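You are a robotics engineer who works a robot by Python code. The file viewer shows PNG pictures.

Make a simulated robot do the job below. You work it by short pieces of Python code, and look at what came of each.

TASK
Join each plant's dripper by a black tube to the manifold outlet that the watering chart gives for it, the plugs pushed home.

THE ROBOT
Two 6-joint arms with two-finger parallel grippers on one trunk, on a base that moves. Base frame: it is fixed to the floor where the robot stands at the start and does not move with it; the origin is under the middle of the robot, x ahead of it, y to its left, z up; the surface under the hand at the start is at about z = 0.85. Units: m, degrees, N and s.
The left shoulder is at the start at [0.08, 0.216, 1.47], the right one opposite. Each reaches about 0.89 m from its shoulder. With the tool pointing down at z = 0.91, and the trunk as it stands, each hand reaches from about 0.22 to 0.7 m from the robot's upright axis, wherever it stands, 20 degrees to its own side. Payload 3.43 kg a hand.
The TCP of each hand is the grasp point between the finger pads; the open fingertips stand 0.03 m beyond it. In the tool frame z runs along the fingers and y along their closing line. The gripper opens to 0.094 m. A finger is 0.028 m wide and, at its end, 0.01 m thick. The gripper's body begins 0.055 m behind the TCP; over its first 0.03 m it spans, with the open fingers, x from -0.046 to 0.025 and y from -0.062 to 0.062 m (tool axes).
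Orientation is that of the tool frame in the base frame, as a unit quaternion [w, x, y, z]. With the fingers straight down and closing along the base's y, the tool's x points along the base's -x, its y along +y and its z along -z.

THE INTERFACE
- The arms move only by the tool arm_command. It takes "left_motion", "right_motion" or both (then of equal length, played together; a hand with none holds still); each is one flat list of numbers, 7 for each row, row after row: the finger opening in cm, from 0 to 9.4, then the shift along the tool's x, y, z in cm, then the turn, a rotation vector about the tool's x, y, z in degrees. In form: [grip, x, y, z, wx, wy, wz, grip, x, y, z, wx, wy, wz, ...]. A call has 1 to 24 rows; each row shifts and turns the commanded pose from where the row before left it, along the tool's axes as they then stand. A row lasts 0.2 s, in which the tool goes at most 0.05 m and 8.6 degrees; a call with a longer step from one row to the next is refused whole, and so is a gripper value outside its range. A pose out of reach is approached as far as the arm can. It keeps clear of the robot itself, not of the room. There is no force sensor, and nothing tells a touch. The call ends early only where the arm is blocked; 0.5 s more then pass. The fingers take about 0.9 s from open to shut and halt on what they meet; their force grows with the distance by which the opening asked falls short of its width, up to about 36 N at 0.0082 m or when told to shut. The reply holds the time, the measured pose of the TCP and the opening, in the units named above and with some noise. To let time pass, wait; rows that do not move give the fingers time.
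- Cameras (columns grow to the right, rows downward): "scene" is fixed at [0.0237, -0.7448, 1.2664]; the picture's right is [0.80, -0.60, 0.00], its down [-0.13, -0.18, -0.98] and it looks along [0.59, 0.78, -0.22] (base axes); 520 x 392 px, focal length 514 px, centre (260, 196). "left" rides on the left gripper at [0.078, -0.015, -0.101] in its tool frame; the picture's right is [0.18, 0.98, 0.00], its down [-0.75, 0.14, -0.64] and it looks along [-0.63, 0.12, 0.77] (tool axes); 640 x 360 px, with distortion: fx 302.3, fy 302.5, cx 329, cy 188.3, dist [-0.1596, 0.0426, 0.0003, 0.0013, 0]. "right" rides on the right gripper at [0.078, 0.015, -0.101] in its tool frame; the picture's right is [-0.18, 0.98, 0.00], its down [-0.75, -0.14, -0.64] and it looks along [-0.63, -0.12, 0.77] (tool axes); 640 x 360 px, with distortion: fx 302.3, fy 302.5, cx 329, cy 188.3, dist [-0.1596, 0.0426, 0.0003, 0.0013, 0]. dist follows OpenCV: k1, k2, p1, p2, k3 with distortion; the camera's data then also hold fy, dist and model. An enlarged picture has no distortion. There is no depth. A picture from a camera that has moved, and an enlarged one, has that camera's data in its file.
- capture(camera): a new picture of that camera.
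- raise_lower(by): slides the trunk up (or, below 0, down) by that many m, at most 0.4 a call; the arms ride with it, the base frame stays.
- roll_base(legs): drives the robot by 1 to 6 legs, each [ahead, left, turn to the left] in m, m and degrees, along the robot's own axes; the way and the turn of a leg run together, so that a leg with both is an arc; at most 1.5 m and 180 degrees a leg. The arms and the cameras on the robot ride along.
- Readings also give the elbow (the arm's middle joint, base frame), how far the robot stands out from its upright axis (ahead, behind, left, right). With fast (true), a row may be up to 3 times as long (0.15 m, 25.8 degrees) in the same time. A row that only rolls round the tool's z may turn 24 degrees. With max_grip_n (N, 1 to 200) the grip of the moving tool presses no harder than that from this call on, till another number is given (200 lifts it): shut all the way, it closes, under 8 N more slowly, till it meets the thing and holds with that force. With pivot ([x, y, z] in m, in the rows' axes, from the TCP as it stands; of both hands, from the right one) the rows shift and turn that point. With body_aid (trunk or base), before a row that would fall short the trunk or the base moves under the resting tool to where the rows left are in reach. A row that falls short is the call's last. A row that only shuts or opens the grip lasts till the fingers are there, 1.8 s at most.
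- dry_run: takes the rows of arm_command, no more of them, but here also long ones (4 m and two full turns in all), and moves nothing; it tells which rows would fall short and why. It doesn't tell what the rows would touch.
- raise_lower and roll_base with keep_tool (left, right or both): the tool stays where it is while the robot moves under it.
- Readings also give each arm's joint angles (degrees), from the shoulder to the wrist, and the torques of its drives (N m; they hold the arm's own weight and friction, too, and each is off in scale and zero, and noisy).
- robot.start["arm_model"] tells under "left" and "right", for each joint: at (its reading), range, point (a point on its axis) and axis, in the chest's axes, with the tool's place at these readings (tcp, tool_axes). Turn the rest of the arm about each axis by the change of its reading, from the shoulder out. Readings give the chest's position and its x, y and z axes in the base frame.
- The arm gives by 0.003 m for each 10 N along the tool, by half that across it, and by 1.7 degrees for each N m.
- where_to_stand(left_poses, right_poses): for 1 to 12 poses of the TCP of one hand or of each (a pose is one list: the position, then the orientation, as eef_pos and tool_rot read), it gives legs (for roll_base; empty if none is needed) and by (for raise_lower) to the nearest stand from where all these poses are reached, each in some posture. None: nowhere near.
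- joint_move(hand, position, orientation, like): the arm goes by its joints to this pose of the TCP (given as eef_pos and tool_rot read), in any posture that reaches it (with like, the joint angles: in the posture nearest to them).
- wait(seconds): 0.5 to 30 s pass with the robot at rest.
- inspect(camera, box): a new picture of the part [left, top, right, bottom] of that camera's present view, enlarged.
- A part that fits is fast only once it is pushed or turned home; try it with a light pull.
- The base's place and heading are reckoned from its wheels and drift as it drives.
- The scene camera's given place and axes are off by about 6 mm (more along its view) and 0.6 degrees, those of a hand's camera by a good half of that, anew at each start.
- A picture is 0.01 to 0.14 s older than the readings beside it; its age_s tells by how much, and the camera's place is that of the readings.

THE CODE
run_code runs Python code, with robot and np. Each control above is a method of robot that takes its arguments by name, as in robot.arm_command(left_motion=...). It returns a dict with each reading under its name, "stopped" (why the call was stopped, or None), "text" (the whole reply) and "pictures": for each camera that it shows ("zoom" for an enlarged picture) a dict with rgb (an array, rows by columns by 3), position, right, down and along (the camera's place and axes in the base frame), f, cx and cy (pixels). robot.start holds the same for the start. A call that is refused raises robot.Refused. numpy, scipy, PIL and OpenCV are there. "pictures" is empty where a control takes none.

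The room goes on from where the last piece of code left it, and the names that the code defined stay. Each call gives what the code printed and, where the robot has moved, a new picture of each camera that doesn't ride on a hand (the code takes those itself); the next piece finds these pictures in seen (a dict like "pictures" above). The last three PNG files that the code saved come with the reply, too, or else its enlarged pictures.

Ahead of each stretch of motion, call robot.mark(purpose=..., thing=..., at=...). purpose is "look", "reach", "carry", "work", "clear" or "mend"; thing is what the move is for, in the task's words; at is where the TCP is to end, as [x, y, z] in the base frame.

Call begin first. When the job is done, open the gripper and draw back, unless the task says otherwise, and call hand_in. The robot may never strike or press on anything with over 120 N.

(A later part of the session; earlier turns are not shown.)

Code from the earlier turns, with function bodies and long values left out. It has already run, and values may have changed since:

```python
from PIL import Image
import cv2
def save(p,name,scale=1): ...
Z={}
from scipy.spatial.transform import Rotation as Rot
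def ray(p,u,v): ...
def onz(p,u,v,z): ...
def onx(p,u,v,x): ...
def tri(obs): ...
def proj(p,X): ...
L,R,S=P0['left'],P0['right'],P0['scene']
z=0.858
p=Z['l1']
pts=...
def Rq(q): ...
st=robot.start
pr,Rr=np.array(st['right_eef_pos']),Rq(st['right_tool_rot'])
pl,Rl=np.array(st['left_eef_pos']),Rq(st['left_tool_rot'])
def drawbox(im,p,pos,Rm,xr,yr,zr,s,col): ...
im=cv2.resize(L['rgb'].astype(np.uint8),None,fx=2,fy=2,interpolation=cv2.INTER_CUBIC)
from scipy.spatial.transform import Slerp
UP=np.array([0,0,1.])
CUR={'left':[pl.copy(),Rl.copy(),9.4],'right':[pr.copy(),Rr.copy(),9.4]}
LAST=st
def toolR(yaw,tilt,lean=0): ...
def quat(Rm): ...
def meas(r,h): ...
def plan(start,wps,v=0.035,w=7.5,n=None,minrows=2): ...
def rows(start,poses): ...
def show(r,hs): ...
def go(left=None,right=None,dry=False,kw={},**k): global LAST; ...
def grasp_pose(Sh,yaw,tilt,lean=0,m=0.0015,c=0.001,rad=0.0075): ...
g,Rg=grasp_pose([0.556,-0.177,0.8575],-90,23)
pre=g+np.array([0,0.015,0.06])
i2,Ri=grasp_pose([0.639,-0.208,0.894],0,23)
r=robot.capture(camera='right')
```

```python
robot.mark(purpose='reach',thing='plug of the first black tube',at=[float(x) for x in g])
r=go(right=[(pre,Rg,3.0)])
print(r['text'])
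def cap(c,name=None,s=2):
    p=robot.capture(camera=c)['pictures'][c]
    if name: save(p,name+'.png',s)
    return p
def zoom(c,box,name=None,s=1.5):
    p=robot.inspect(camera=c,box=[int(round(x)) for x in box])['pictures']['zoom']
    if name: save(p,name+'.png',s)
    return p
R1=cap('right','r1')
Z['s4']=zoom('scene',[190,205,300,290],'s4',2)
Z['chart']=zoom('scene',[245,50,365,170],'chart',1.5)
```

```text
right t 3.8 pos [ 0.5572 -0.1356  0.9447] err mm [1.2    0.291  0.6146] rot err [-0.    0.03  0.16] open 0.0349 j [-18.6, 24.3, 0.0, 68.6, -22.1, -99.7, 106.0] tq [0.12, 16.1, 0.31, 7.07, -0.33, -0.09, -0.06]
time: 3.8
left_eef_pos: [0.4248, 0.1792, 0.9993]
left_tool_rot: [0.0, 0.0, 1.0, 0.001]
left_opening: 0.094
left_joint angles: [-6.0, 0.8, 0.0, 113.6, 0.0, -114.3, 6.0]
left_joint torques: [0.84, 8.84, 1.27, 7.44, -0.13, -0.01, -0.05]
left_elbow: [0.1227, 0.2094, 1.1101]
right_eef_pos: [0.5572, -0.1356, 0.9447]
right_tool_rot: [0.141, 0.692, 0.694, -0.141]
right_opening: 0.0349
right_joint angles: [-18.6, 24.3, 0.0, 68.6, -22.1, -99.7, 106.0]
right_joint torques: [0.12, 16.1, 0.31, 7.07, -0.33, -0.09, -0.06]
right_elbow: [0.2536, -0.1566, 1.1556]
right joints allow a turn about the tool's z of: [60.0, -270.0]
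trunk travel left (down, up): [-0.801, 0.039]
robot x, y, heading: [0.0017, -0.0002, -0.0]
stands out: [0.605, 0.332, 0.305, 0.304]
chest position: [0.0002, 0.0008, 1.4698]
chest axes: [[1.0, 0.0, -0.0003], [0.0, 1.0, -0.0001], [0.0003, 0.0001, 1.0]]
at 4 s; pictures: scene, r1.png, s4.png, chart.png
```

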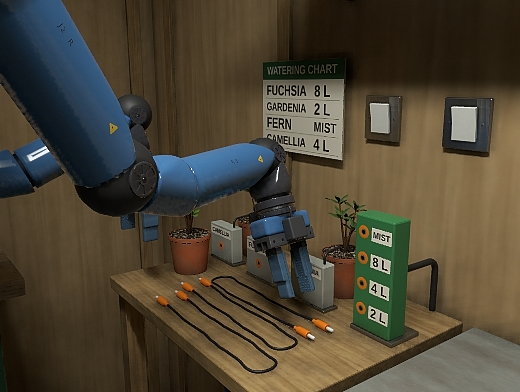

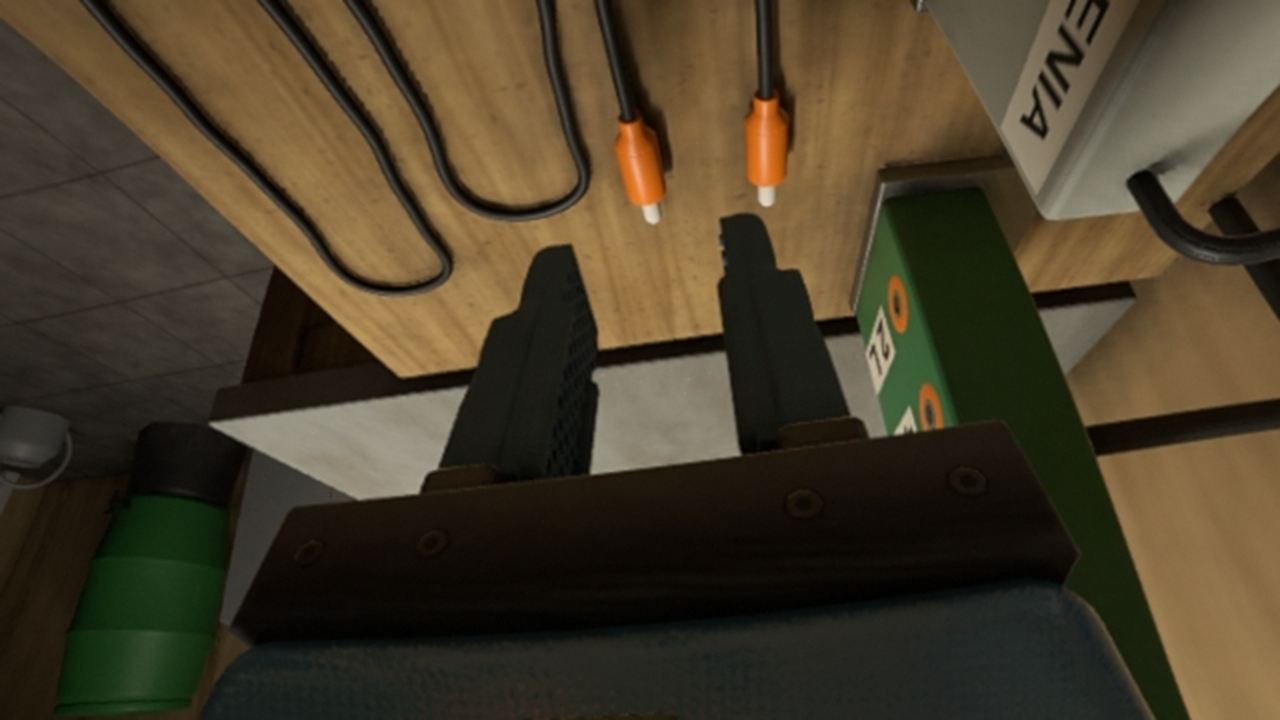

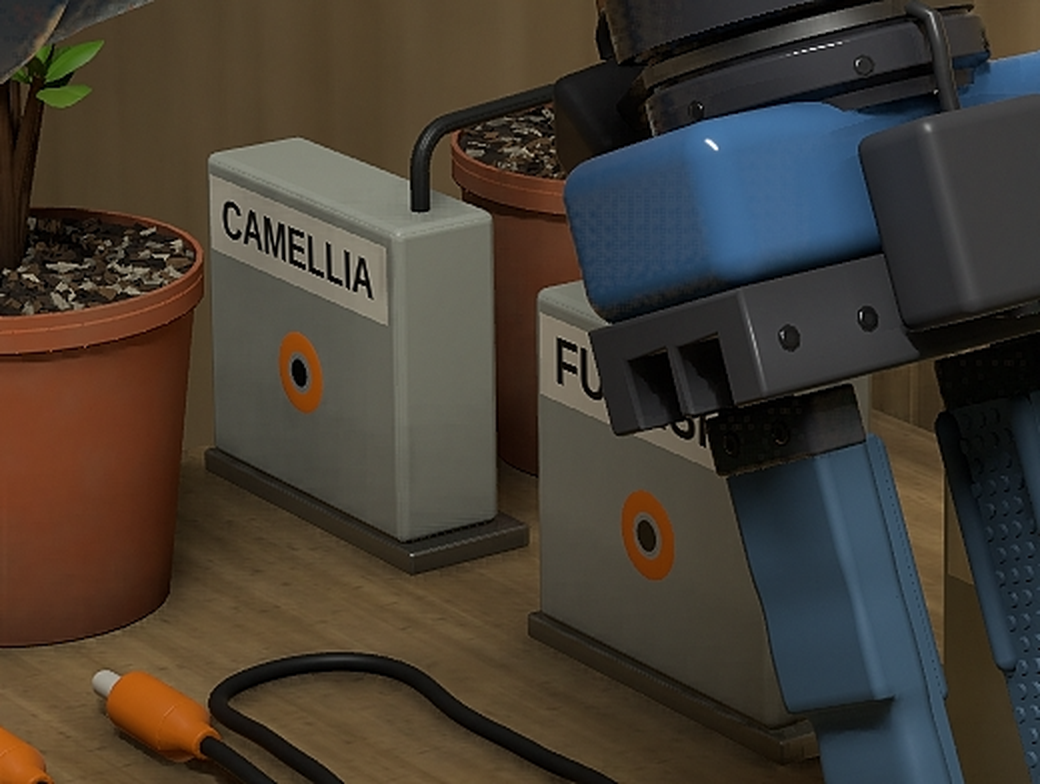

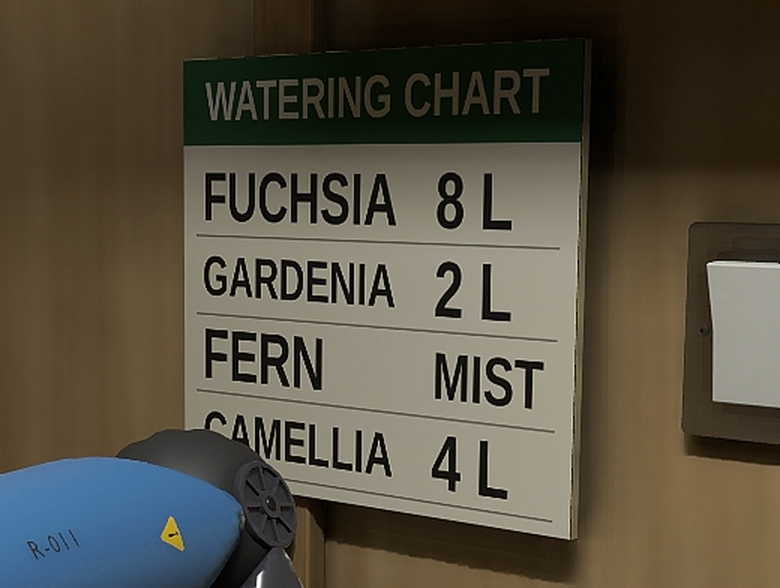

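```python
def zat(c,X,half,name=None,s=1.5,base=None):
    base=base or cap(c)
    u,v=proj(base,X);H,W=base['rgb'].shape[:2]
    hw,hh=half,half*H/W
    return zoom(c,[max(0,u-hw),max(0,v-hh),min(W,u+hw),min(H,v+hh)],name,s)
Z['r1p']=zoom('right',[285,35,425,125],'r1p',2)
Z['r1m']=zoom('right',[400,70,560,220],'r1m',2)
Z['sC']=zoom('scene',[275,298,345,350],'sC',2)
Z['sB']=zoom('scene',[145,265,230,320])
Z['scam']=zoom('scene',[200,215,285,280])
```

```text
at 4 s; pictures: r1p.png, r1m.png, sC.png
```

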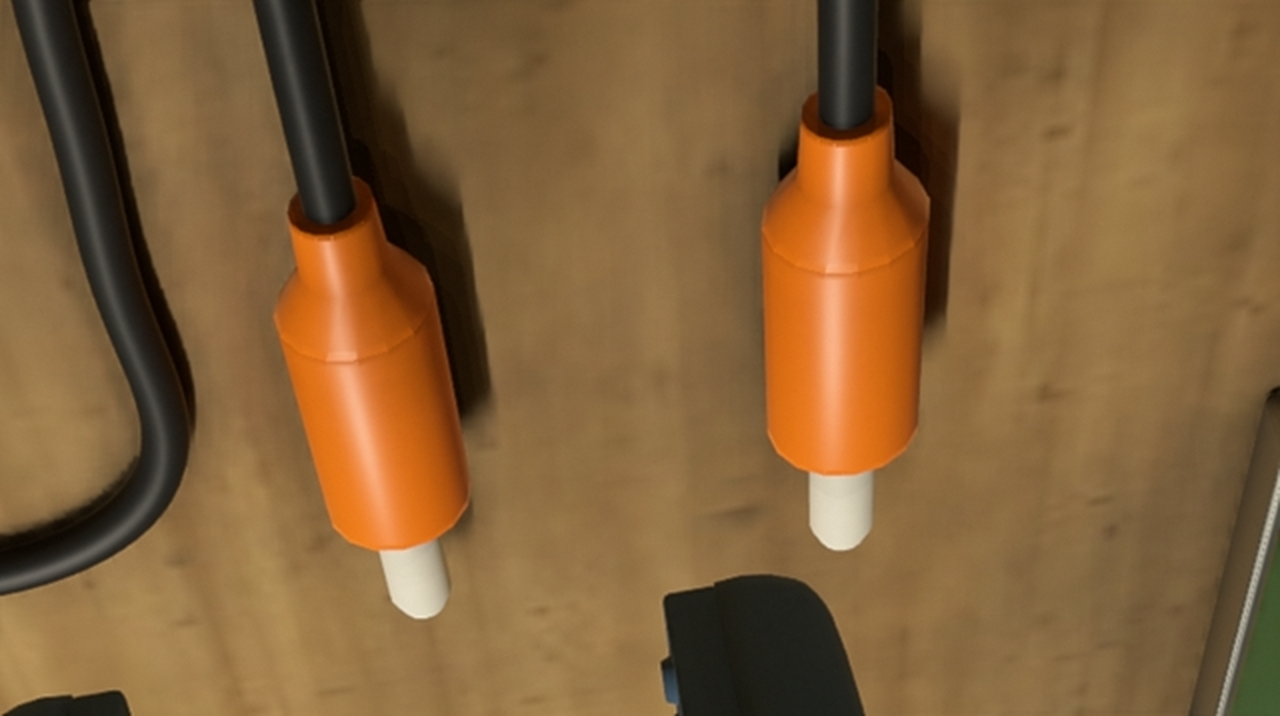

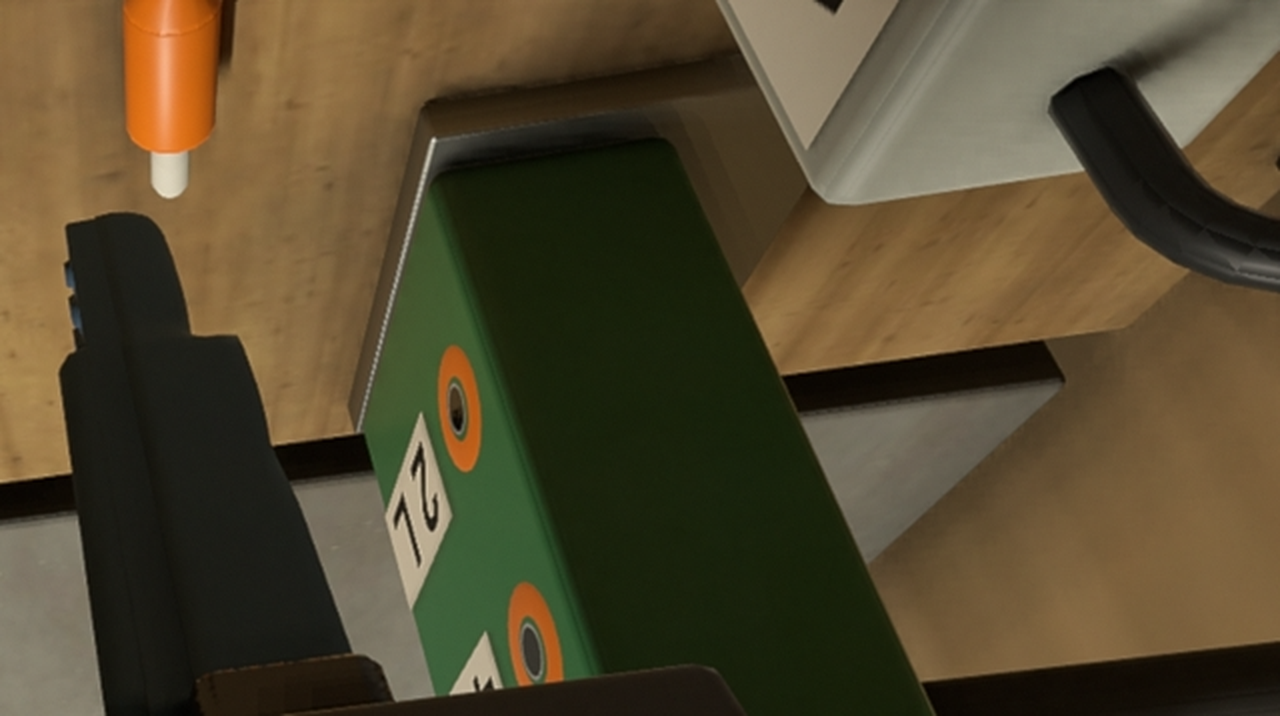

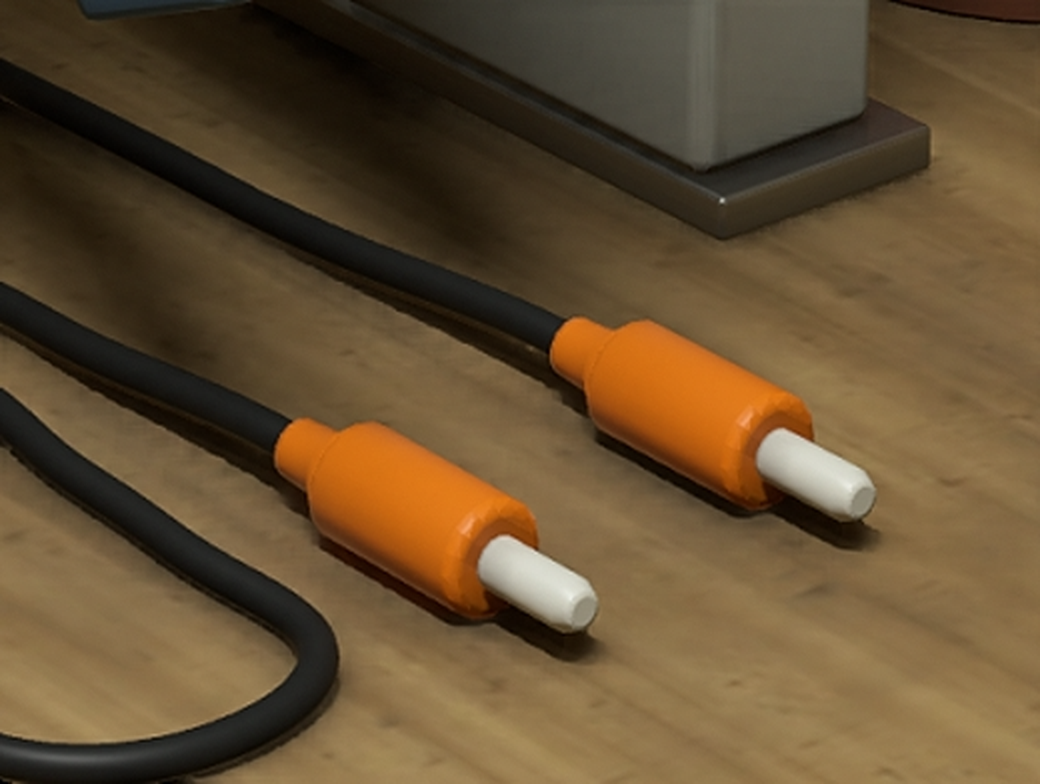

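```python
from scipy.optimize import least_squares
from scipy.ndimage import map_coordinates, gaussian_filter
def projN(p,X):
    d=np.atleast_2d(X)-p['position']
    z=d@p['along'];x=d@p['right']/z;y=d@p['down']/z
    if 'dist' in p:
        k1,k2,p1,p2,k3=p['dist'];r2=x*x+y*y;s=1+k1*r2+k2*r2*r2
        x,y=x*s+2*p1*x*y+p2*(r2+2*x*x),y*s+p1*(r2+2*y*y)+2*p2*x*y
        return np.c_[p['cx']+p['f']*x,p['cy']+p['fy']*y]
    return np.c_[p['cx']+p['f']*x,p['cy']+p['f']*y]
def orange(p):
    a=gaussian_filter(np.asarray(p['rgb'],float),(0.8,0.8,0))
    return a[...,0]-0.7*a[...,1]-0.3*a[...,2]
def ring(p,u,v,x=0.639,r0=0.0108,verbose=True):
    O=orange(p);c=onx(p,u,v,x);H,W=O.shape
    for it in range(3):
        pts=[];gs=[]
        for a in np.linspace(0,2*np.pi,90,endpoint=False):
            rr=np.linspace(r0*0.72,r0*1.3,80);d=np.array([0,np.cos(a),np.sin(a)])
            uv=projN(p,c+rr[:,None]*d)
            if uv.min()<1 or uv[:,0].max()>W-1 or uv[:,1].max()>H-1: continue
            f=map_coordinates(O,[uv[:,1]-.5,uv[:,0]-.5],order=1)
            gq=-np.gradient(gaussian_filter(f,2));i=gq.argmax()
            if f[:i+1].max()-f[i:].min()<30 or i<3 or i>76: continue
            lo,hi=max(0,i-8),min(80,i+9);wq=np.clip(gq[lo:hi]-gq[i]*.4,0,None)
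            pts.append(c+(rr[lo:hi]@wq/wq.sum())*d)
        pts=np.array(pts)
        s=least_squares(lambda q:np.hypot(pts[:,1]-q[0],pts[:,2]-q[1])-q[2],[c[1],c[2],r0],loss='cauchy',f_scale=0.00015)
        c=np.array([x,s.x[0],s.x[1]]);r0=s.x[2]
    if verbose: print('ring',c,'r',round(r0*1000,2),'n',len(pts),'inl',(abs(s.fun)<0.0003).sum())
    return tuple(projN(p,c)[0])
MOUNT={'left':np.zeros(6),'right':np.zeros(6),'scene':np.zeros(6)}
def adj(p,m):
    q=dict(p);B=np.c_[p['right'],p['down'],p['along']]
    U,_,Vt=np.linalg.svd(B);B=U@Vt
    q['position']=p['position']+B@m[:3];B2=B@Rot.from_rotvec(m[3:]).as_matrix()
    q['right'],q['down'],q['along']=B2.T;return q
OBS=[]   # (camera, picture, landmark, u, v, sigma in m)
def ob(c,p,n,uv,s=0.0003): OBS.append((c,{k:v for k,v in p.items() if k!='rgb'},n,np.array(uv,float),s))
ob('right',Z['r1m'],'2L',ring(Z['r1m'],459.5/2,409/2));ob('right',Z['r1m'],'4L',ring(Z['r1m'],535/2,653/2),0.0005)
ob('scene',Z['m2'],'2L',ring(Z['m2'],190,199.5));ob('scene',Z['m2'],'4L',ring(Z['m2'],196,49.5))
ob('scene',Z['m1'],'8L',ring(Z['m1'],197,280));ob('scene',Z['m1'],'MIST',ring(Z['m1'],204,110))
ob('left',Z['l3'],'G',ring(Z['l3'],502/1.5,203/1.5));ob('scene',Z['a'],'G',ring(Z['a'],450,276))
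ob('right',R,'F',ring(R,583,234),0.0006);ob('scene',Z['s4'],'F',ring(Z['s4'],647/2,535/2));ob('scene',Z['s4'],'C',ring(Z['s4'],150,186))
ob('scene',Z['sC'],'C1t',(293,304.5));ob('scene',Z['sC'],'C2t',(432,250));ob('right',R,'C1t',(353.8,191.7),0.0006);ob('right',R,'C2t',(357.8,218.4),0.0006)
ob('right',Z['r1p'],'C1r',(329/2,205/2));ob('right',Z['r1p'],'C2r',(846/2,113/2));ob('right',R,'C1r',(399.6,186),0.0006);ob('right',R,'C2r',(400.5,213.2),0.0006)
ob('scene',Z['sC'],'C1r',(296/2,446/2),0.0005);ob('scene',Z['sC'],'C2r',(570/2,343/2),0.0005)
save(Z['sB'],'sB.png',2)
Z['lf1']=zoom('left',[170,90,290,200],'lf1',2)
Z['lf2']=zoom('left',[370,110,490,220],'lf2',2)
```

```text
ring [ 0.639  -0.2239  0.8879] r 11.24 n 90 inl 49
ring [ 0.639  -0.2241  0.934 ] r 11.67 n 62 inl 46
ring [ 0.639  -0.2074  0.8923] r 10.49 n 90 inl 90
ring [ 0.639  -0.207   0.9366] r 10.48 n 87 inl 87
ring [ 0.639  -0.2065  0.9809] r 10.47 n 90 inl 90
ring [ 0.639  -0.2061  1.0252] r 10.47 n 90 inl 90
ring [ 0.639  -0.0738  0.8928] r 10.38 n 90 inl 90
ring [ 0.639  -0.0695  0.8875] r 10.31 n 90 inl 83
ring [0.639  0.0715 0.8919] r 10.29 n 90 inl 49
ring [0.639  0.0784 0.8879] r 10.3 n 90 inl 85
ring [0.639  0.2252 0.8883] r 10.26 n 90 inl 79
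at 4 s; pictures: sB.png, lf1.png, lf2.png
```

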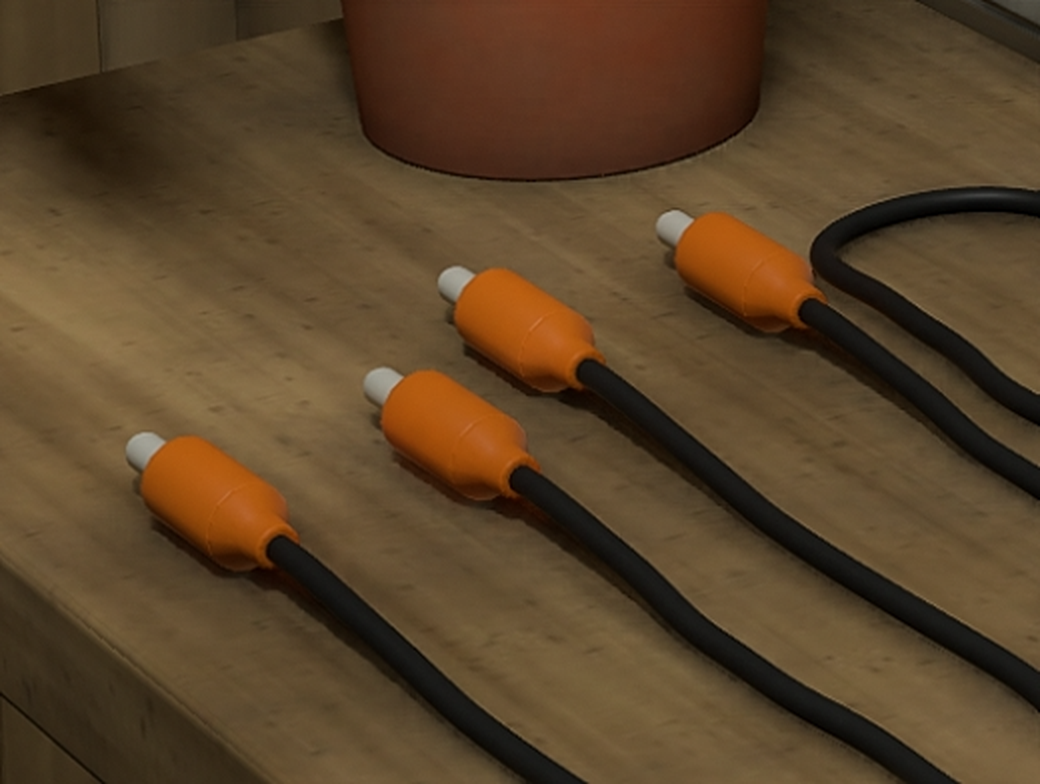

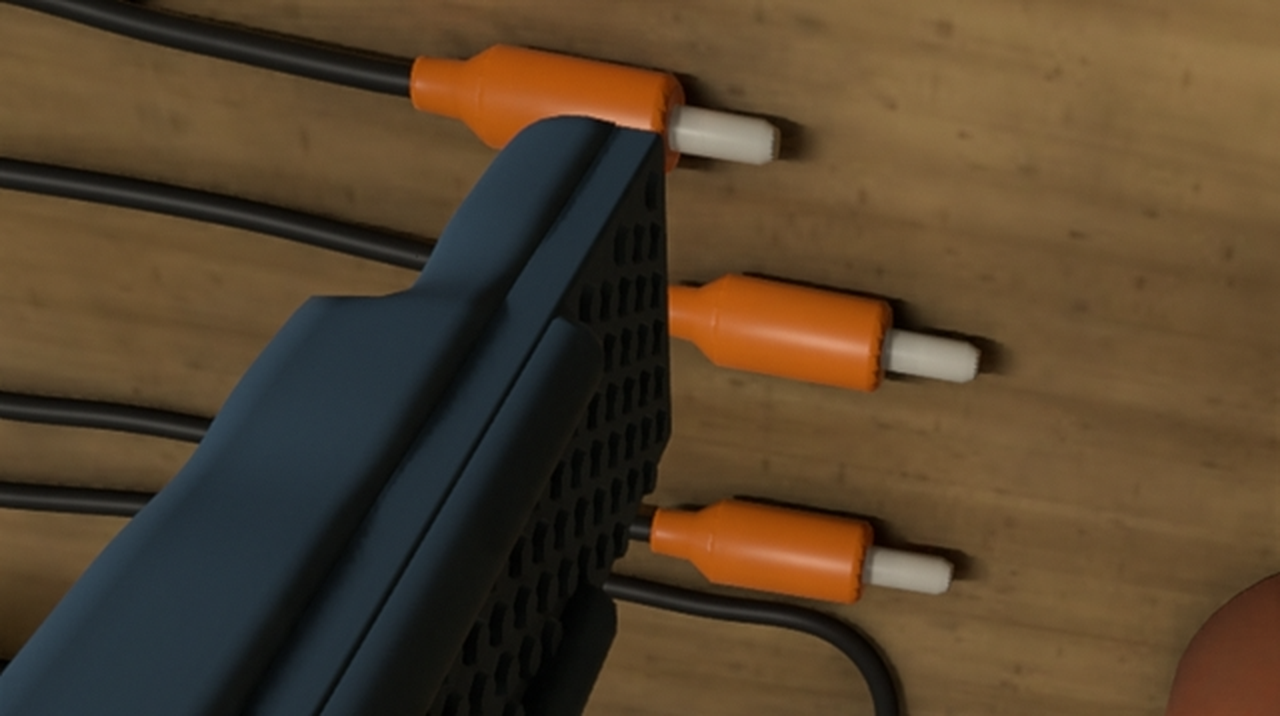

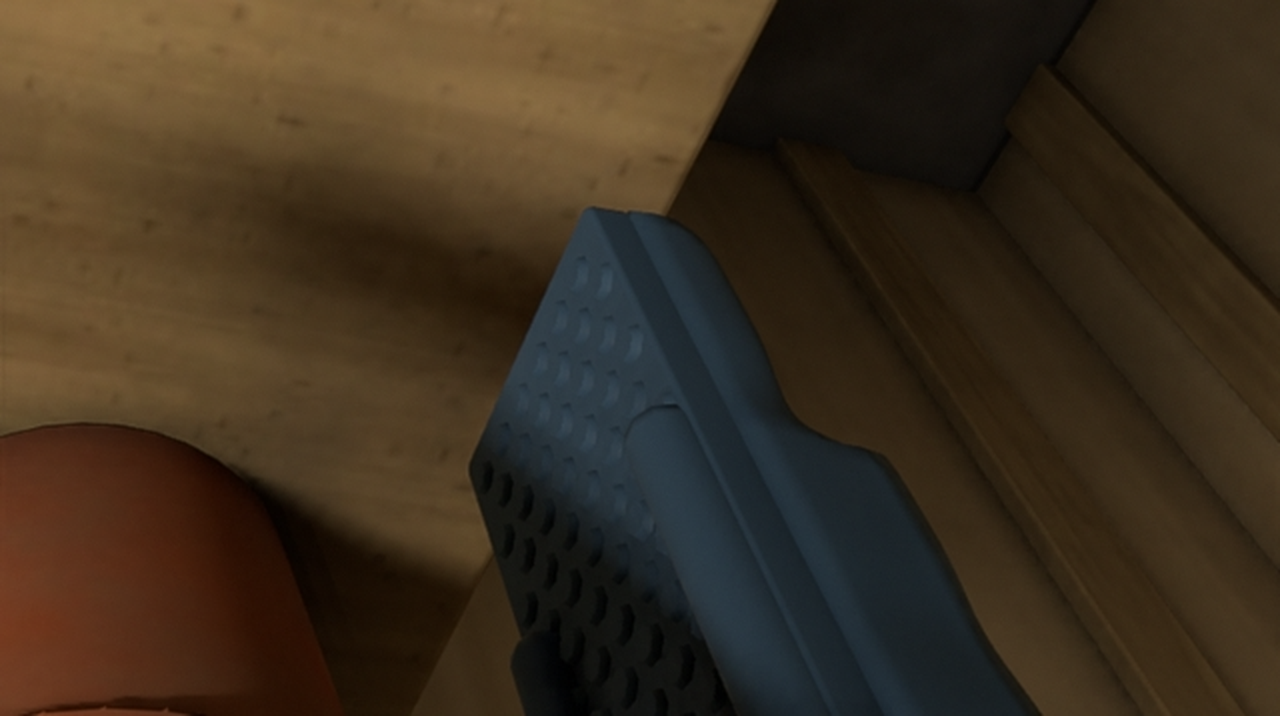

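```python
for p in [L,st['pictures'].get('left',L),Z['lf1'],Z['lf2']]: print(p['position'],p['right'],p['along'])
for p,(pp,RR) in [(L,(pl,Rl)),(Z['lf1'],meas(r,'left') if 'left_eef_pos' in r else meas(LAST,'left')),(R,(pr,Rr)),(R1,meas(LAST,'right')),(R1,CUR['right'][:2])]:
    print(RR.T@(p['position']-pp),RR.T@p['right'],RR.T@p['down'],RR.T@p['along'])
print(LAST['right_eef_pos'],LAST['right_tool_rot'],LAST['right_joint angles'])
```

```text
[0.3466 0.166  1.1012] [-0.1838  0.983   0.0014] [ 0.6304  0.119  -0.7671]
[0.3466 0.166  1.1012] [-0.1838  0.983   0.0014] [ 0.6304  0.119  -0.7671]
[0.347  0.1661 1.1009] [-0.1838  0.983   0.0014] [ 0.6302  0.119  -0.7673]
[0.347  0.1661 1.1009] [-0.1838  0.983   0.0014] [ 0.6302  0.119  -0.7673]
[ 0.0779 -0.013  -0.1015] [0.1838 0.983  0.0006] [-0.7542  0.1414 -0.6413] [-0.6304  0.1175  0.7673]
[ 0.0778 -0.0129 -0.1016] [0.1838 0.983  0.0006] [-0.7544  0.1414 -0.6411] [-0.6302  0.1175  0.7675]
[ 0.0775  0.0143 -0.1029] [-0.183   0.9831 -0.0018] [-0.7533 -0.1413 -0.6424] [-0.6318 -0.1164  0.7664]
[ 0.0774  0.0148 -0.1016] [-0.1853  0.9827 -0.0017] [-0.7542 -0.1433 -0.6407] [-0.63   -0.1175  0.7677]
[ 0.0775  0.0157 -0.1023] [-0.1826  0.9832 -0.0022] [-0.7546 -0.1416 -0.6407] [-0.6303 -0.1153  0.7677]
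[0.5572, -0.1356, 0.9447] [0.141, 0.692, 0.694, -0.141] [-18.6, 24.3, 0.0, 68.6, -22.1, -99.7, 106.0]
at 4 s; pictures: none, as the robot has not moved
```

```python
def orth(B):
    U,_,Vt=np.linalg.svd(B);return U@Vt
CT={h:(RR.T@(p['position']-pp),orth(RR.T@np.c_[p['right'],p['down'],p['along']])) for h,p,pp,RR in [('left',L,pl,Rl),('right',R,pr,Rr)]}
def tcp_of(h,p):
    Rm=orth(np.c_[p['right'],p['down'],p['along']])@CT[h][1].T
    return p['position']-Rm@CT[h][0],Rm
def intool(h,p):
    q=dict(p);q['position']=CT[h][0];q['right'],q['down'],q['along']=CT[h][1].T;return q
print(tcp_of('right',R1)[0]-CUR['right'][0])
TOBS=[]
def tob(h,p,n,uv,op=0.094,s=0.0003): TOBS.append((h,{k:v for k,v in intool(h,p).items() if k!='rgb'},n,np.array(uv,float),op,s))
tob('left',Z['lf1'],('tip',1,-1),(663/2,133/2));tob('left',Z['lf1'],('tip',-1,-1),(671/2,440/2))
tob('left',Z['lf2'],('tip',1,1),(590/2,207/2));tob('left',Z['lf2'],('tip',-1,1),(469/2,467/2))
tob('right',R,('tip',1,1),(843/2,199/2),s=0.0005);tob('right',R,('tip',-1,1),(843/2,294/2),s=0.0005)
tob('right',R,('tip',1,-1),(459/2,265/2),s=0.0005);tob('right',R,('tip',-1,-1),(497/2,349/2),s=0.0008)
for h,p,uvs in [('left',L,[(323,524),(487,548),(868,585),(997,593)]),('right',R,[(309,554),(432,545),(803,506),(967,483)])]:
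    for (k,sg),uv in zip([(0,-1),(1,-1),(1,1),(0,1)],uvs): tob(h,p,('screw',k,sg),(uv[0]/2,uv[1]/2),s=0.0002)
for n,uv in [('A1r',(280,548)),('A2r',(523,478)),('B1r',(588,371)),('B2r',(811,311))]: ob('scene',Z['sB'],n,(uv[0]/2,uv[1]/2),0.0004)
ob('left',Z['l1'],'A1r',(240/1.5,209/1.5));ob('left',Z['lf1'],'A2r',(419/2,78/2));ob('left',Z['lf1'],'B2r',(657/2,532/2))
ob('left',Z['l1'],'A1t',(567/1.5,274/1.5));ob('left',Z['lf1'],'A2t',(776/2,142/2));ob('left',Z['lf1'],'B1t',(978/2,362/2));ob('left',Z['lf1'],'B2t',(951/2,575/2))
ob('right',R,'A2r',(1243/2,166/2),0.0008);ob('right',R,'B2r',(1242/2,289/2),0.0008)
ob('left',L,'C1r',(27/2,299/2),0.001);ob('left',L,'C2r',(61/2,357/2),0.001)
LM={}
def resid(p,uv,X):
    o,d=p['position'],None
    q=projN(p,X)[0];return (q-uv)/p['f']*((X-o)@p['along'])
def bundle(verbose=True):
    global LM,GP,ZP
    names=sorted({o[2] for o in OBS})
    X0=[]
    for n in names:
        oo=[(o[1],*o[3]) for o in OBS if o[2]==n]
        if n in LM: X0.append(LM[n])
        elif len(oo)>1: X0.append(tri(oo)[0])
        else: X0.append(onx(*oo[0],0.637) if n in('8L','MIST','C') else onz(*oo[0],0.8575))
    keys=sorted({(o[0],tuple(np.round(o[1]['position'],4))) for o in OBS if o[0]!='scene'})
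    def unpack(x):
        M={c:x[6*i:6*i+6] for i,c in enumerate(['left','right','scene'])}
        gp=x[18:26];zp=x[26];nl=len(names)
        return M,gp,zp,dict(zip(names,x[27:27+3*nl].reshape(-1,3))),dict(zip(keys,x[27+3*nl:].reshape(-1,6)))
    def f(x,det=False):
        M,gp,zp,X,N=unpack(x);res=[];info=[]
        for c,p,n,uv,s in OBS:
            e=resid(adj(p,M[c]+N.get((c,tuple(np.round(p['position'],4))),0)),uv,X[n]);res+=list(e/s);info.append((c,n,e))
        for h,p,n,uv,op,s in TOBS:
            Y=np.array([n[1]*gp[0],n[2]*(op/2+gp[1]),gp[2]]) if n[0]=='tip' else np.array([gp[3],n[2]*gp[4+n[1]],gp[6]])
            e=resid(adj(p,M[h]),uv,Y);res+=list(e/s);info.append((h,n,e))
        if det: return info
        for c in M: res+=list(M[c]/(np.array([.003,.003,.003,.005,.005,.005]) if c!='scene' else np.array([.005,.005,.01,.009,.009,.009])))
        for k in N: res+=list(N[k]/np.array([.0003]*3+[.0007]*3))
        res+=[(gp[0]-.0135)/.0005,gp[1]/.0005,(gp[2]-.03)/.001,(gp[3]-.021)/.004,gp[7]]
        for n in names:
            if n[-1] in 'rt' and n[0] in 'ABC' and len(n)==3: res.append((X[n][2]-zp)/.0005)
        for a,b in [('4L','2L'),('8L','2L'),('MIST','2L')]: res+=list((X[a]-X[b])[:2]/.0001)
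        res+=[(X[a][2]-X['G'][2])/.0001 for a in 'FC']+[(X['G'][0]+X['C'][0]-2*X['F'][0])/.001]
        return np.array(res)
    x0=np.r_[MOUNT['left'],MOUNT['right'],MOUNT['scene'],[.0135,0,.03,.021,.04,.024,-.06,0],0.8575,np.ravel(X0),np.zeros(6*len(keys))]
    s=least_squares(f,x0,x_scale=0.001,loss='soft_l1',f_scale=2)
    M,GP,ZP,LM,N=unpack(s.x);MOUNT.update(M)
    sd=np.sqrt(np.diag(np.linalg.pinv(s.jac.T@s.jac)));Ms,_,zs,Xs,_=unpack(sd)
    for c in M: print(c,(M[c]*1000).round(1),'+-',(Ms[c]*1000).round(1))
    print('grip',GP,'plug z',ZP,zs,'cost',s.cost)
    for n in names:
        if verbose or n in('2L','4L','8L','G','F','C'): print(n,LM[n],(Xs[n]*1000).round(1))
    print([(c,n,(e*1000).round(1)) for c,n,e in f(s.x,True) if np.linalg.norm(e)>0.0007])
bundle()
```

```text
[ 0.0015 -0.0001 -0.0008]
left [-0.5 -2.6 -0.2 -1.1  3.3 -0.5] +- [0.4 0.8 0.9 3.1 2.4 1.8]
right [ 1.6  0.5 -1.  -0.2 -5.5 -0.5] +- [0.5 0.8 0.9 2.8 2.8 1.9]
scene [-0.8  2.8 -0.7  3.6  7.4  8.9] +- [3.  2.9 2.5 3.  3.3 2.1]
grip [ 0.0136  0.0005  0.029   0.024   0.0392  0.0215 -0.064  -0.    ] plug z 0.8565431392266312 0.00122837776681885 cost 11.631495980472197
2L [ 0.6365 -0.215   0.894 ] [0.5 1.  1.1]
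4L [ 0.6365 -0.215   0.9381] [0.5 1.  1.1]
8L [ 0.6365 -0.215   0.9822] [0.5 1.  1.1]
A1r [0.426  0.07   0.8565] [0.5 0.5 1.3]
A1t [0.4264 0.1182 0.8565] [0.6 0.5 1.3]
A2r [0.4681 0.0698 0.8564] [0.6 0.5 1.3]
A2t [0.4683 0.1179 0.8565] [0.7 0.5 1.3]
B1r [0.4976 0.1001 0.8565] [1.1 1.7 1.3]
B1t [0.4987 0.1486 0.8565] [0.8 0.5 1.3]
B2r [0.5404 0.0999 0.8564] [0.8 0.6 1.3]
B2t [0.5406 0.1476 0.8565] [0.9 0.6 1.3]
C [0.6474 0.2251 0.889 ] [1.5 2.  1.3]
C1r [ 0.554  -0.1437  0.8566] [0.5 0.7 1.2]
C1t [ 0.553  -0.1923  0.8566] [0.8 0.7 1.3]
C2r [ 0.5957 -0.1445  0.8567] [0.5 0.7 1.2]
C2t [ 0.5947 -0.1933  0.8566] [0.8 0.8 1.3]
F [0.6437 0.0746 0.889 ] [1.1 1.1 1.3]
G [ 0.6403 -0.0754  0.889 ] [0.8 0.7 1.3]
MIST [ 0.6365 -0.215   1.0262] [0.5 1.  1.1]
[('right', 'C2r', array([-0.8,  0.3])), ('left', 'C2r', array([0.3, 1. ]))]
at 4 s; pictures: none, as the robot has not moved
```

```python
def A(c,p): return adj(p,MOUNT[c])
q=A('right',Z['r1p'])
for u,v in [(70,0),(130,270),(175,360),(195,440),(160,530)]: print('B tube edge',onz(q,u/2,v/2,0.852))
print('barrel edges',onz(q,763/2,300/2,0.8565),onz(q,926/2,300/2,0.8565),onz(q,290/2,370/2,0.8565),onz(q,448/2,370/2,0.8565))
print('spigot',onz(q,809/2,490/2,0.8565),onz(q,873/2,490/2,0.8565))
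q=A('left',Z['l1'])
for k,(u,v) in pts.items() if isinstance(pts,dict) else {'tip':(569,274),'shoulder':(472,257),'cyl_end':(312,226),'back':(238,208)}.items(): print(k,onz(q,u/1.5,v/1.5,0.8565))
```

```text
B tube edge [ 0.5386 -0.1255  0.852 ]
B tube edge [ 0.5357 -0.1501  0.852 ]
B tube edge [ 0.5368 -0.1603  0.852 ]
B tube edge [ 0.536  -0.1697  0.852 ]
B tube edge [ 0.5296 -0.1801  0.852 ]
barrel edges [ 0.5887 -0.1619  0.8565] [ 0.6027 -0.1652  0.8565] [ 0.5473 -0.1598  0.8565] [ 0.5608 -0.163   0.8565]
spigot [ 0.5921 -0.1855  0.8565] [ 0.5982 -0.187   0.8565]
tip [0.4262 0.1184 0.8565]
shoulder [0.4264 0.1038 0.8565]
cyl_end [0.4264 0.0802 0.8565]
back [0.4258 0.0696 0.8565]
at 4 s; pictures: none, as the robot has not moved
```

```python
def grasp_pose(Sh,yaw,tilt,lean=0,m=0.0015,c=0.0007,rad=0.007):
    Rm=toolR(yaw,tilt,lean);a=np.array([np.cos(np.radians(yaw)),np.sin(np.radians(yaw)),0])
    upl=Rot.from_rotvec(a*np.radians(lean)).apply(UP)
    corner=np.array(Sh)-a*(0.028*np.cos(np.radians(tilt))+m)-upl*(rad-c)
    return corner-Rm@np.array([0.014,0,0.0297]),Rm
def now(h):
    p=cap(h);P,Rm=tcp_of(h,p)
    print(h,'now',P,'err',((P-CUR[h][0])*1000).round(2),np.degrees(Rot.from_matrix(Rm@CUR[h][1].T).as_rotvec()).round(2))
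    return p,P,Rm
g,Rg=grasp_pose([0.5533+0.0017,-0.1778,0.857],-91,23)
e=np.array([0.0012,0,-0.0004])
r=go(right=[(g-e+[0,0.002,0.014],Rg,2.1)])
R2,P,Rm=now('right')
Z['r2p']=zoom('right',[255,60,415,170],'r2p',2)
Z['s2']=zoom('scene',[270,290,350,350],'s2',2)
```

```text
right t 5.1 pos [ 0.5547 -0.15    0.8985] err mm [ 0.4464 -0.1878  0.5908] rot err [ 0.16 -0.2   0.05] open 0.0261 j [-17.0, 24.4, 0.0, 60.2, -21.7, -91.6, 108.7] tq [-0.07, 15.56, 0.19, 6.99, -0.38, -0.26, -0.06]
right now [ 0.5543 -0.1505  0.8977] err [ 0.02 -0.69 -0.2 ] [ 0.17 -0.03 -0.01]
at 5 s; pictures: scene, r2p.png, s2.png
```

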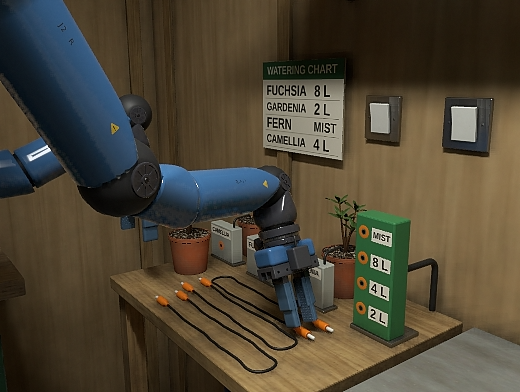

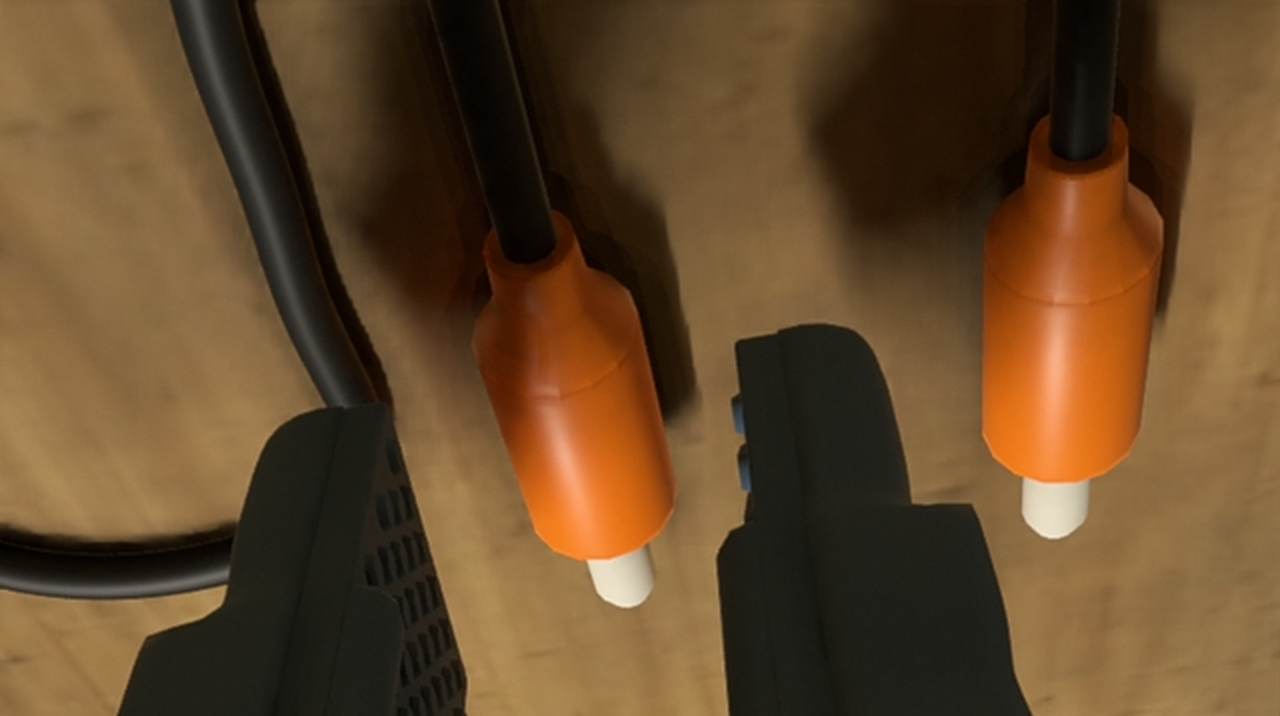

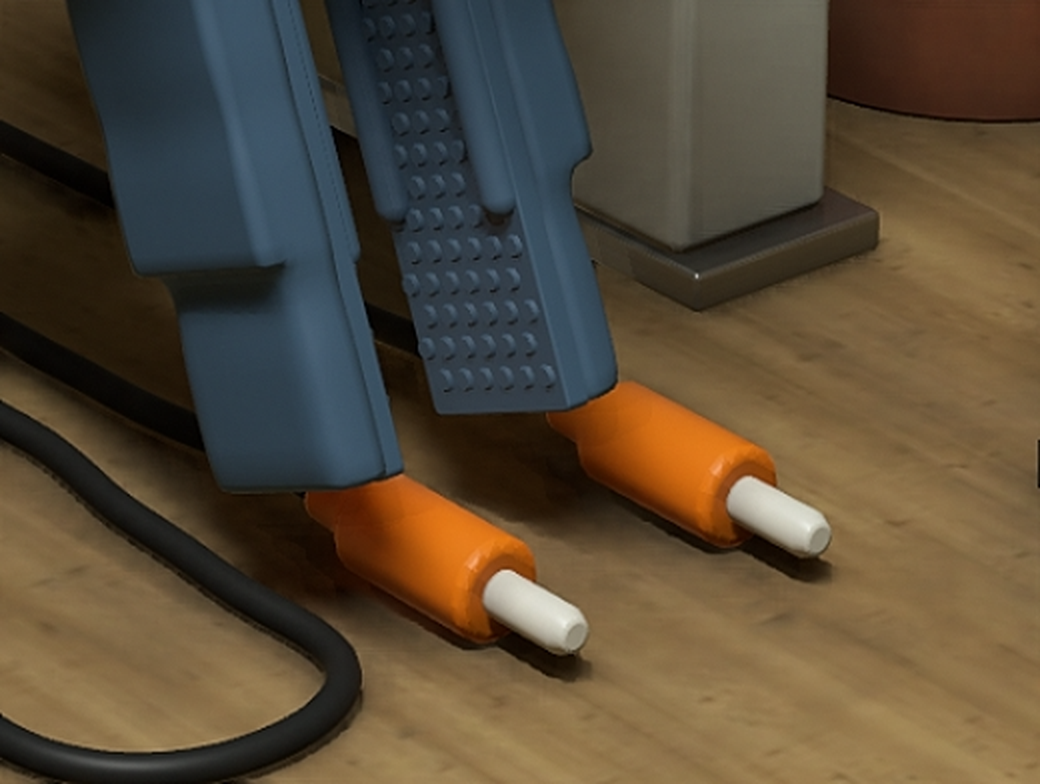

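```python
def rd(t=0.5):
    global LAST
    LAST=robot.wait(seconds=t);return LAST
r=rd();show(r,['right'])
R2,P,Rm=now('right');op=r['right_opening']
Z['r2p']=zoom('right',[255,60,415,170])
Z['s2']=zoom('scene',[270,290,350,350])
def overlay(c,p,name,tool=None,pts=[],plugs=[],s=2):
    q=A(c,p);im=cv2.resize(np.asarray(p['rgb']).astype(np.uint8),None,fx=s,fy=s,interpolation=cv2.INTER_CUBIC)
    def pl_(X,col,closed=True): cv2.polylines(im,[np.int32(np.round((projN(q,np.array(X))*s-.5)*8))],closed,col,1,cv2.LINE_AA,3)
    if tool is not None:
        P,Rm,op=tool
        for sg in(-1,1): pl_([P+Rm@np.array([x,sg*(op/2+GP[1]),z]) for x,z in [(GP[0],0.01),(GP[0],GP[2]),(-GP[0],GP[2]),(-GP[0],0.01)]],(255,0,0),False)
    for X in pts:
        u,v=projN(q,X)[0]*s;cv2.drawMarker(im,(int(u),int(v)),(0,255,255),cv2.MARKER_CROSS,14,1)
    for tip,a in plugs:
        b=np.cross(a,UP);b/=np.linalg.norm(b);c_=np.cross(a,b);t=np.linspace(0,2*np.pi,40)
        for s_,r_ in [(0,.002),(-.002,.0031),(-.0155,.007),(-.038,.007),(-.0485,.004)]:
            pl_(tip+a*s_+r_*(np.outer(np.cos(t),b)+np.outer(np.sin(t),c_)),(0,255,0))
    Image.fromarray(im).save(name+'.png')
def unit(v): return np.array(v)/np.linalg.norm(v)
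pg=[(LM[k+'t'],unit(LM[k+'t']-LM[k+'r'])) for k in('C1','C2')]
overlay('right',Z['r2p'],'o1',(P,Rm,op),plugs=pg)
overlay('scene',Z['s2'],'o2',(P,Rm,op),plugs=pg)
```

```text
right t 5.6 pos [ 0.5548 -0.15    0.8981] err mm [ 0.5464 -0.1878  0.1908] rot err [ 0.16 -0.2   0.05] open 0.021 j [-16.9, 24.4, 0.0, 60.0, -21.7, -91.5, 108.7] tq [-0.09, 15.88, 0.23, 6.78, -0.34, -0.22, 0.04]
right now [ 0.5545 -0.1505  0.8973] err [ 0.21 -0.7  -0.58] [ 0.16 -0.01 -0.  ]
at 6 s; pictures: scene, o1.png, o2.png
```

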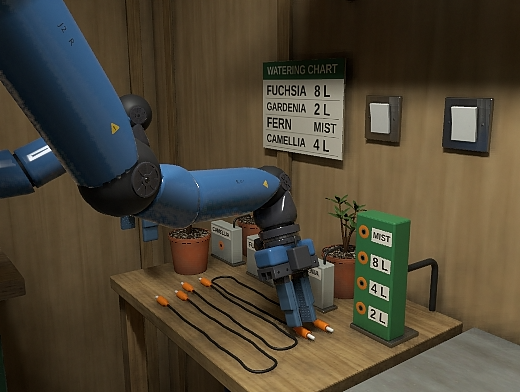

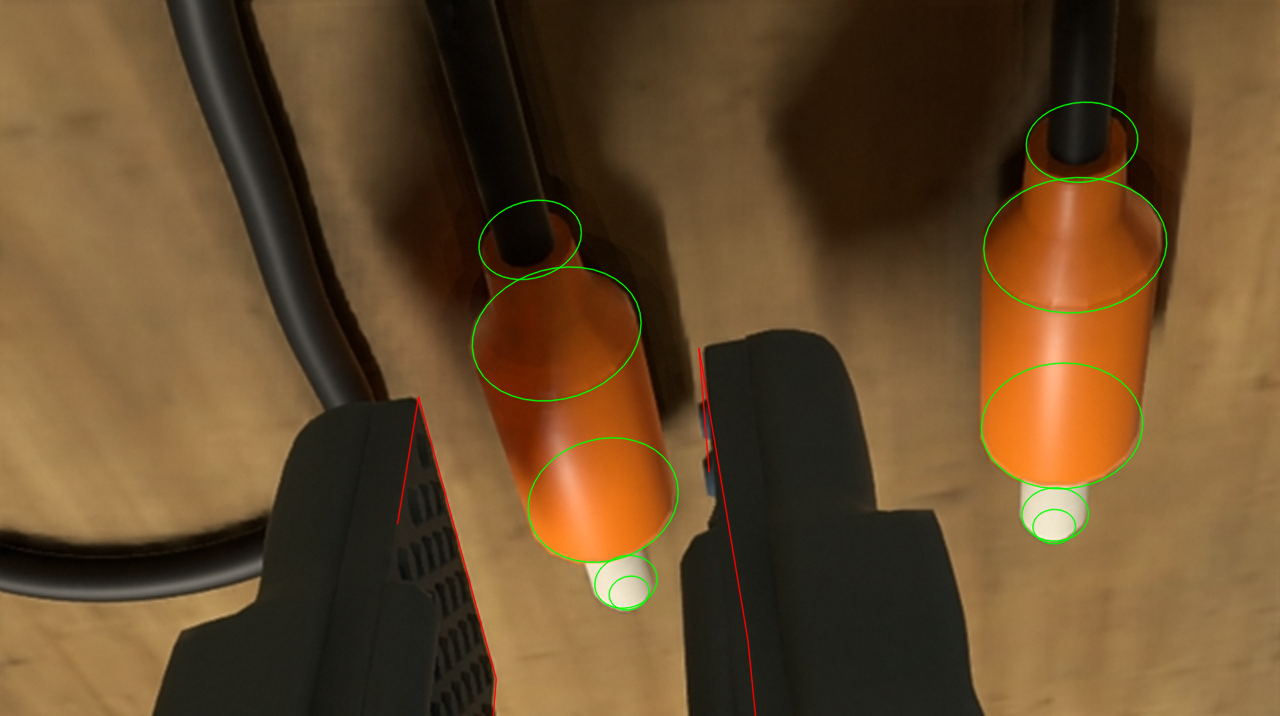

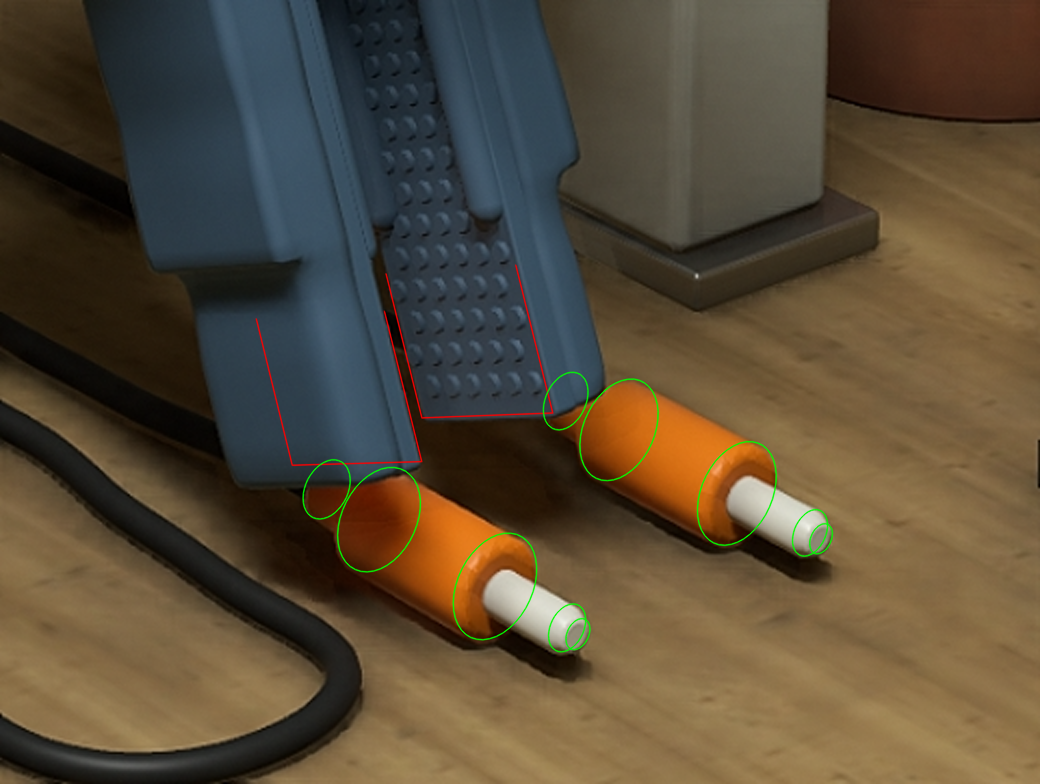

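```python
def grasp_pose(Sh,yaw,tilt,lean=0,m=0.0013,c=0.0006,rad=0.007):
    Rm=toolR(yaw,tilt,lean);a=np.array([np.cos(np.radians(yaw)),np.sin(np.radians(yaw)),0])
    upl=Rot.from_rotvec(a*np.radians(lean)).apply(UP)
    corner=np.array(Sh)-a*(0.0272*np.cos(np.radians(tilt))+m)-upl*(rad-c)
    return corner-Rm@np.array([0.0136,0,0.0293]),Rm
def grip(h,gv,n=1):
    global LAST
    LAST=robot.arm_command(**{h+'_motion':[gv,0,0,0,0,0,0]*n});CUR[h][2]=gv;show(LAST,[h]);return LAST
e=P-CUR['right'][0]
g,Rg=grasp_pose([0.5533+0.0015,-0.1780,0.8566],-91,23)
r=go(right=[(g-e,Rg,2.1)])
r=grip('right',0)
R3,P,Rm=now('right');op=r['right_opening']
Z['r3p']=zoom('right',[255,60,415,170]);Z['s3']=zoom('scene',[270,290,350,350])
overlay('right',Z['r3p'],'o1',(P,Rm,op),plugs=pg)
overlay('scene',Z['s3'],'o2',(P,Rm,op),plugs=pg)
```

```text
right t 6.4 pos [ 0.5547 -0.1513  0.8866] err mm [-0.328   0.7364  3.5339] rot err [ 0.32 -0.04  0.01] open 0.021 j [-16.7, 25.5, 0.0, 55.9, -21.7, -88.9, 109.5] tq [0.29, 13.64, 0.25, 5.6, -0.03, -0.04, -0.05]
right t 7.1 pos [ 0.5544 -0.1523  0.885 ] err mm [-0.628  -0.2636  1.9339] rot err [ 0.32 -0.04  0.01] open 0.0123 j [-16.7, 25.4, 0.0, 56.0, -21.7, -88.9, 109.5] tq [0.52, 14.99, -0.02, 5.93, -0.36, 0.11, 0.02]
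right now [ 0.5547 -0.1519  0.884 ] err [-0.29  0.16  0.98] [ 0.16  0.09 -0.12]
at 7 s; pictures: scene, o1.png, o2.png
```

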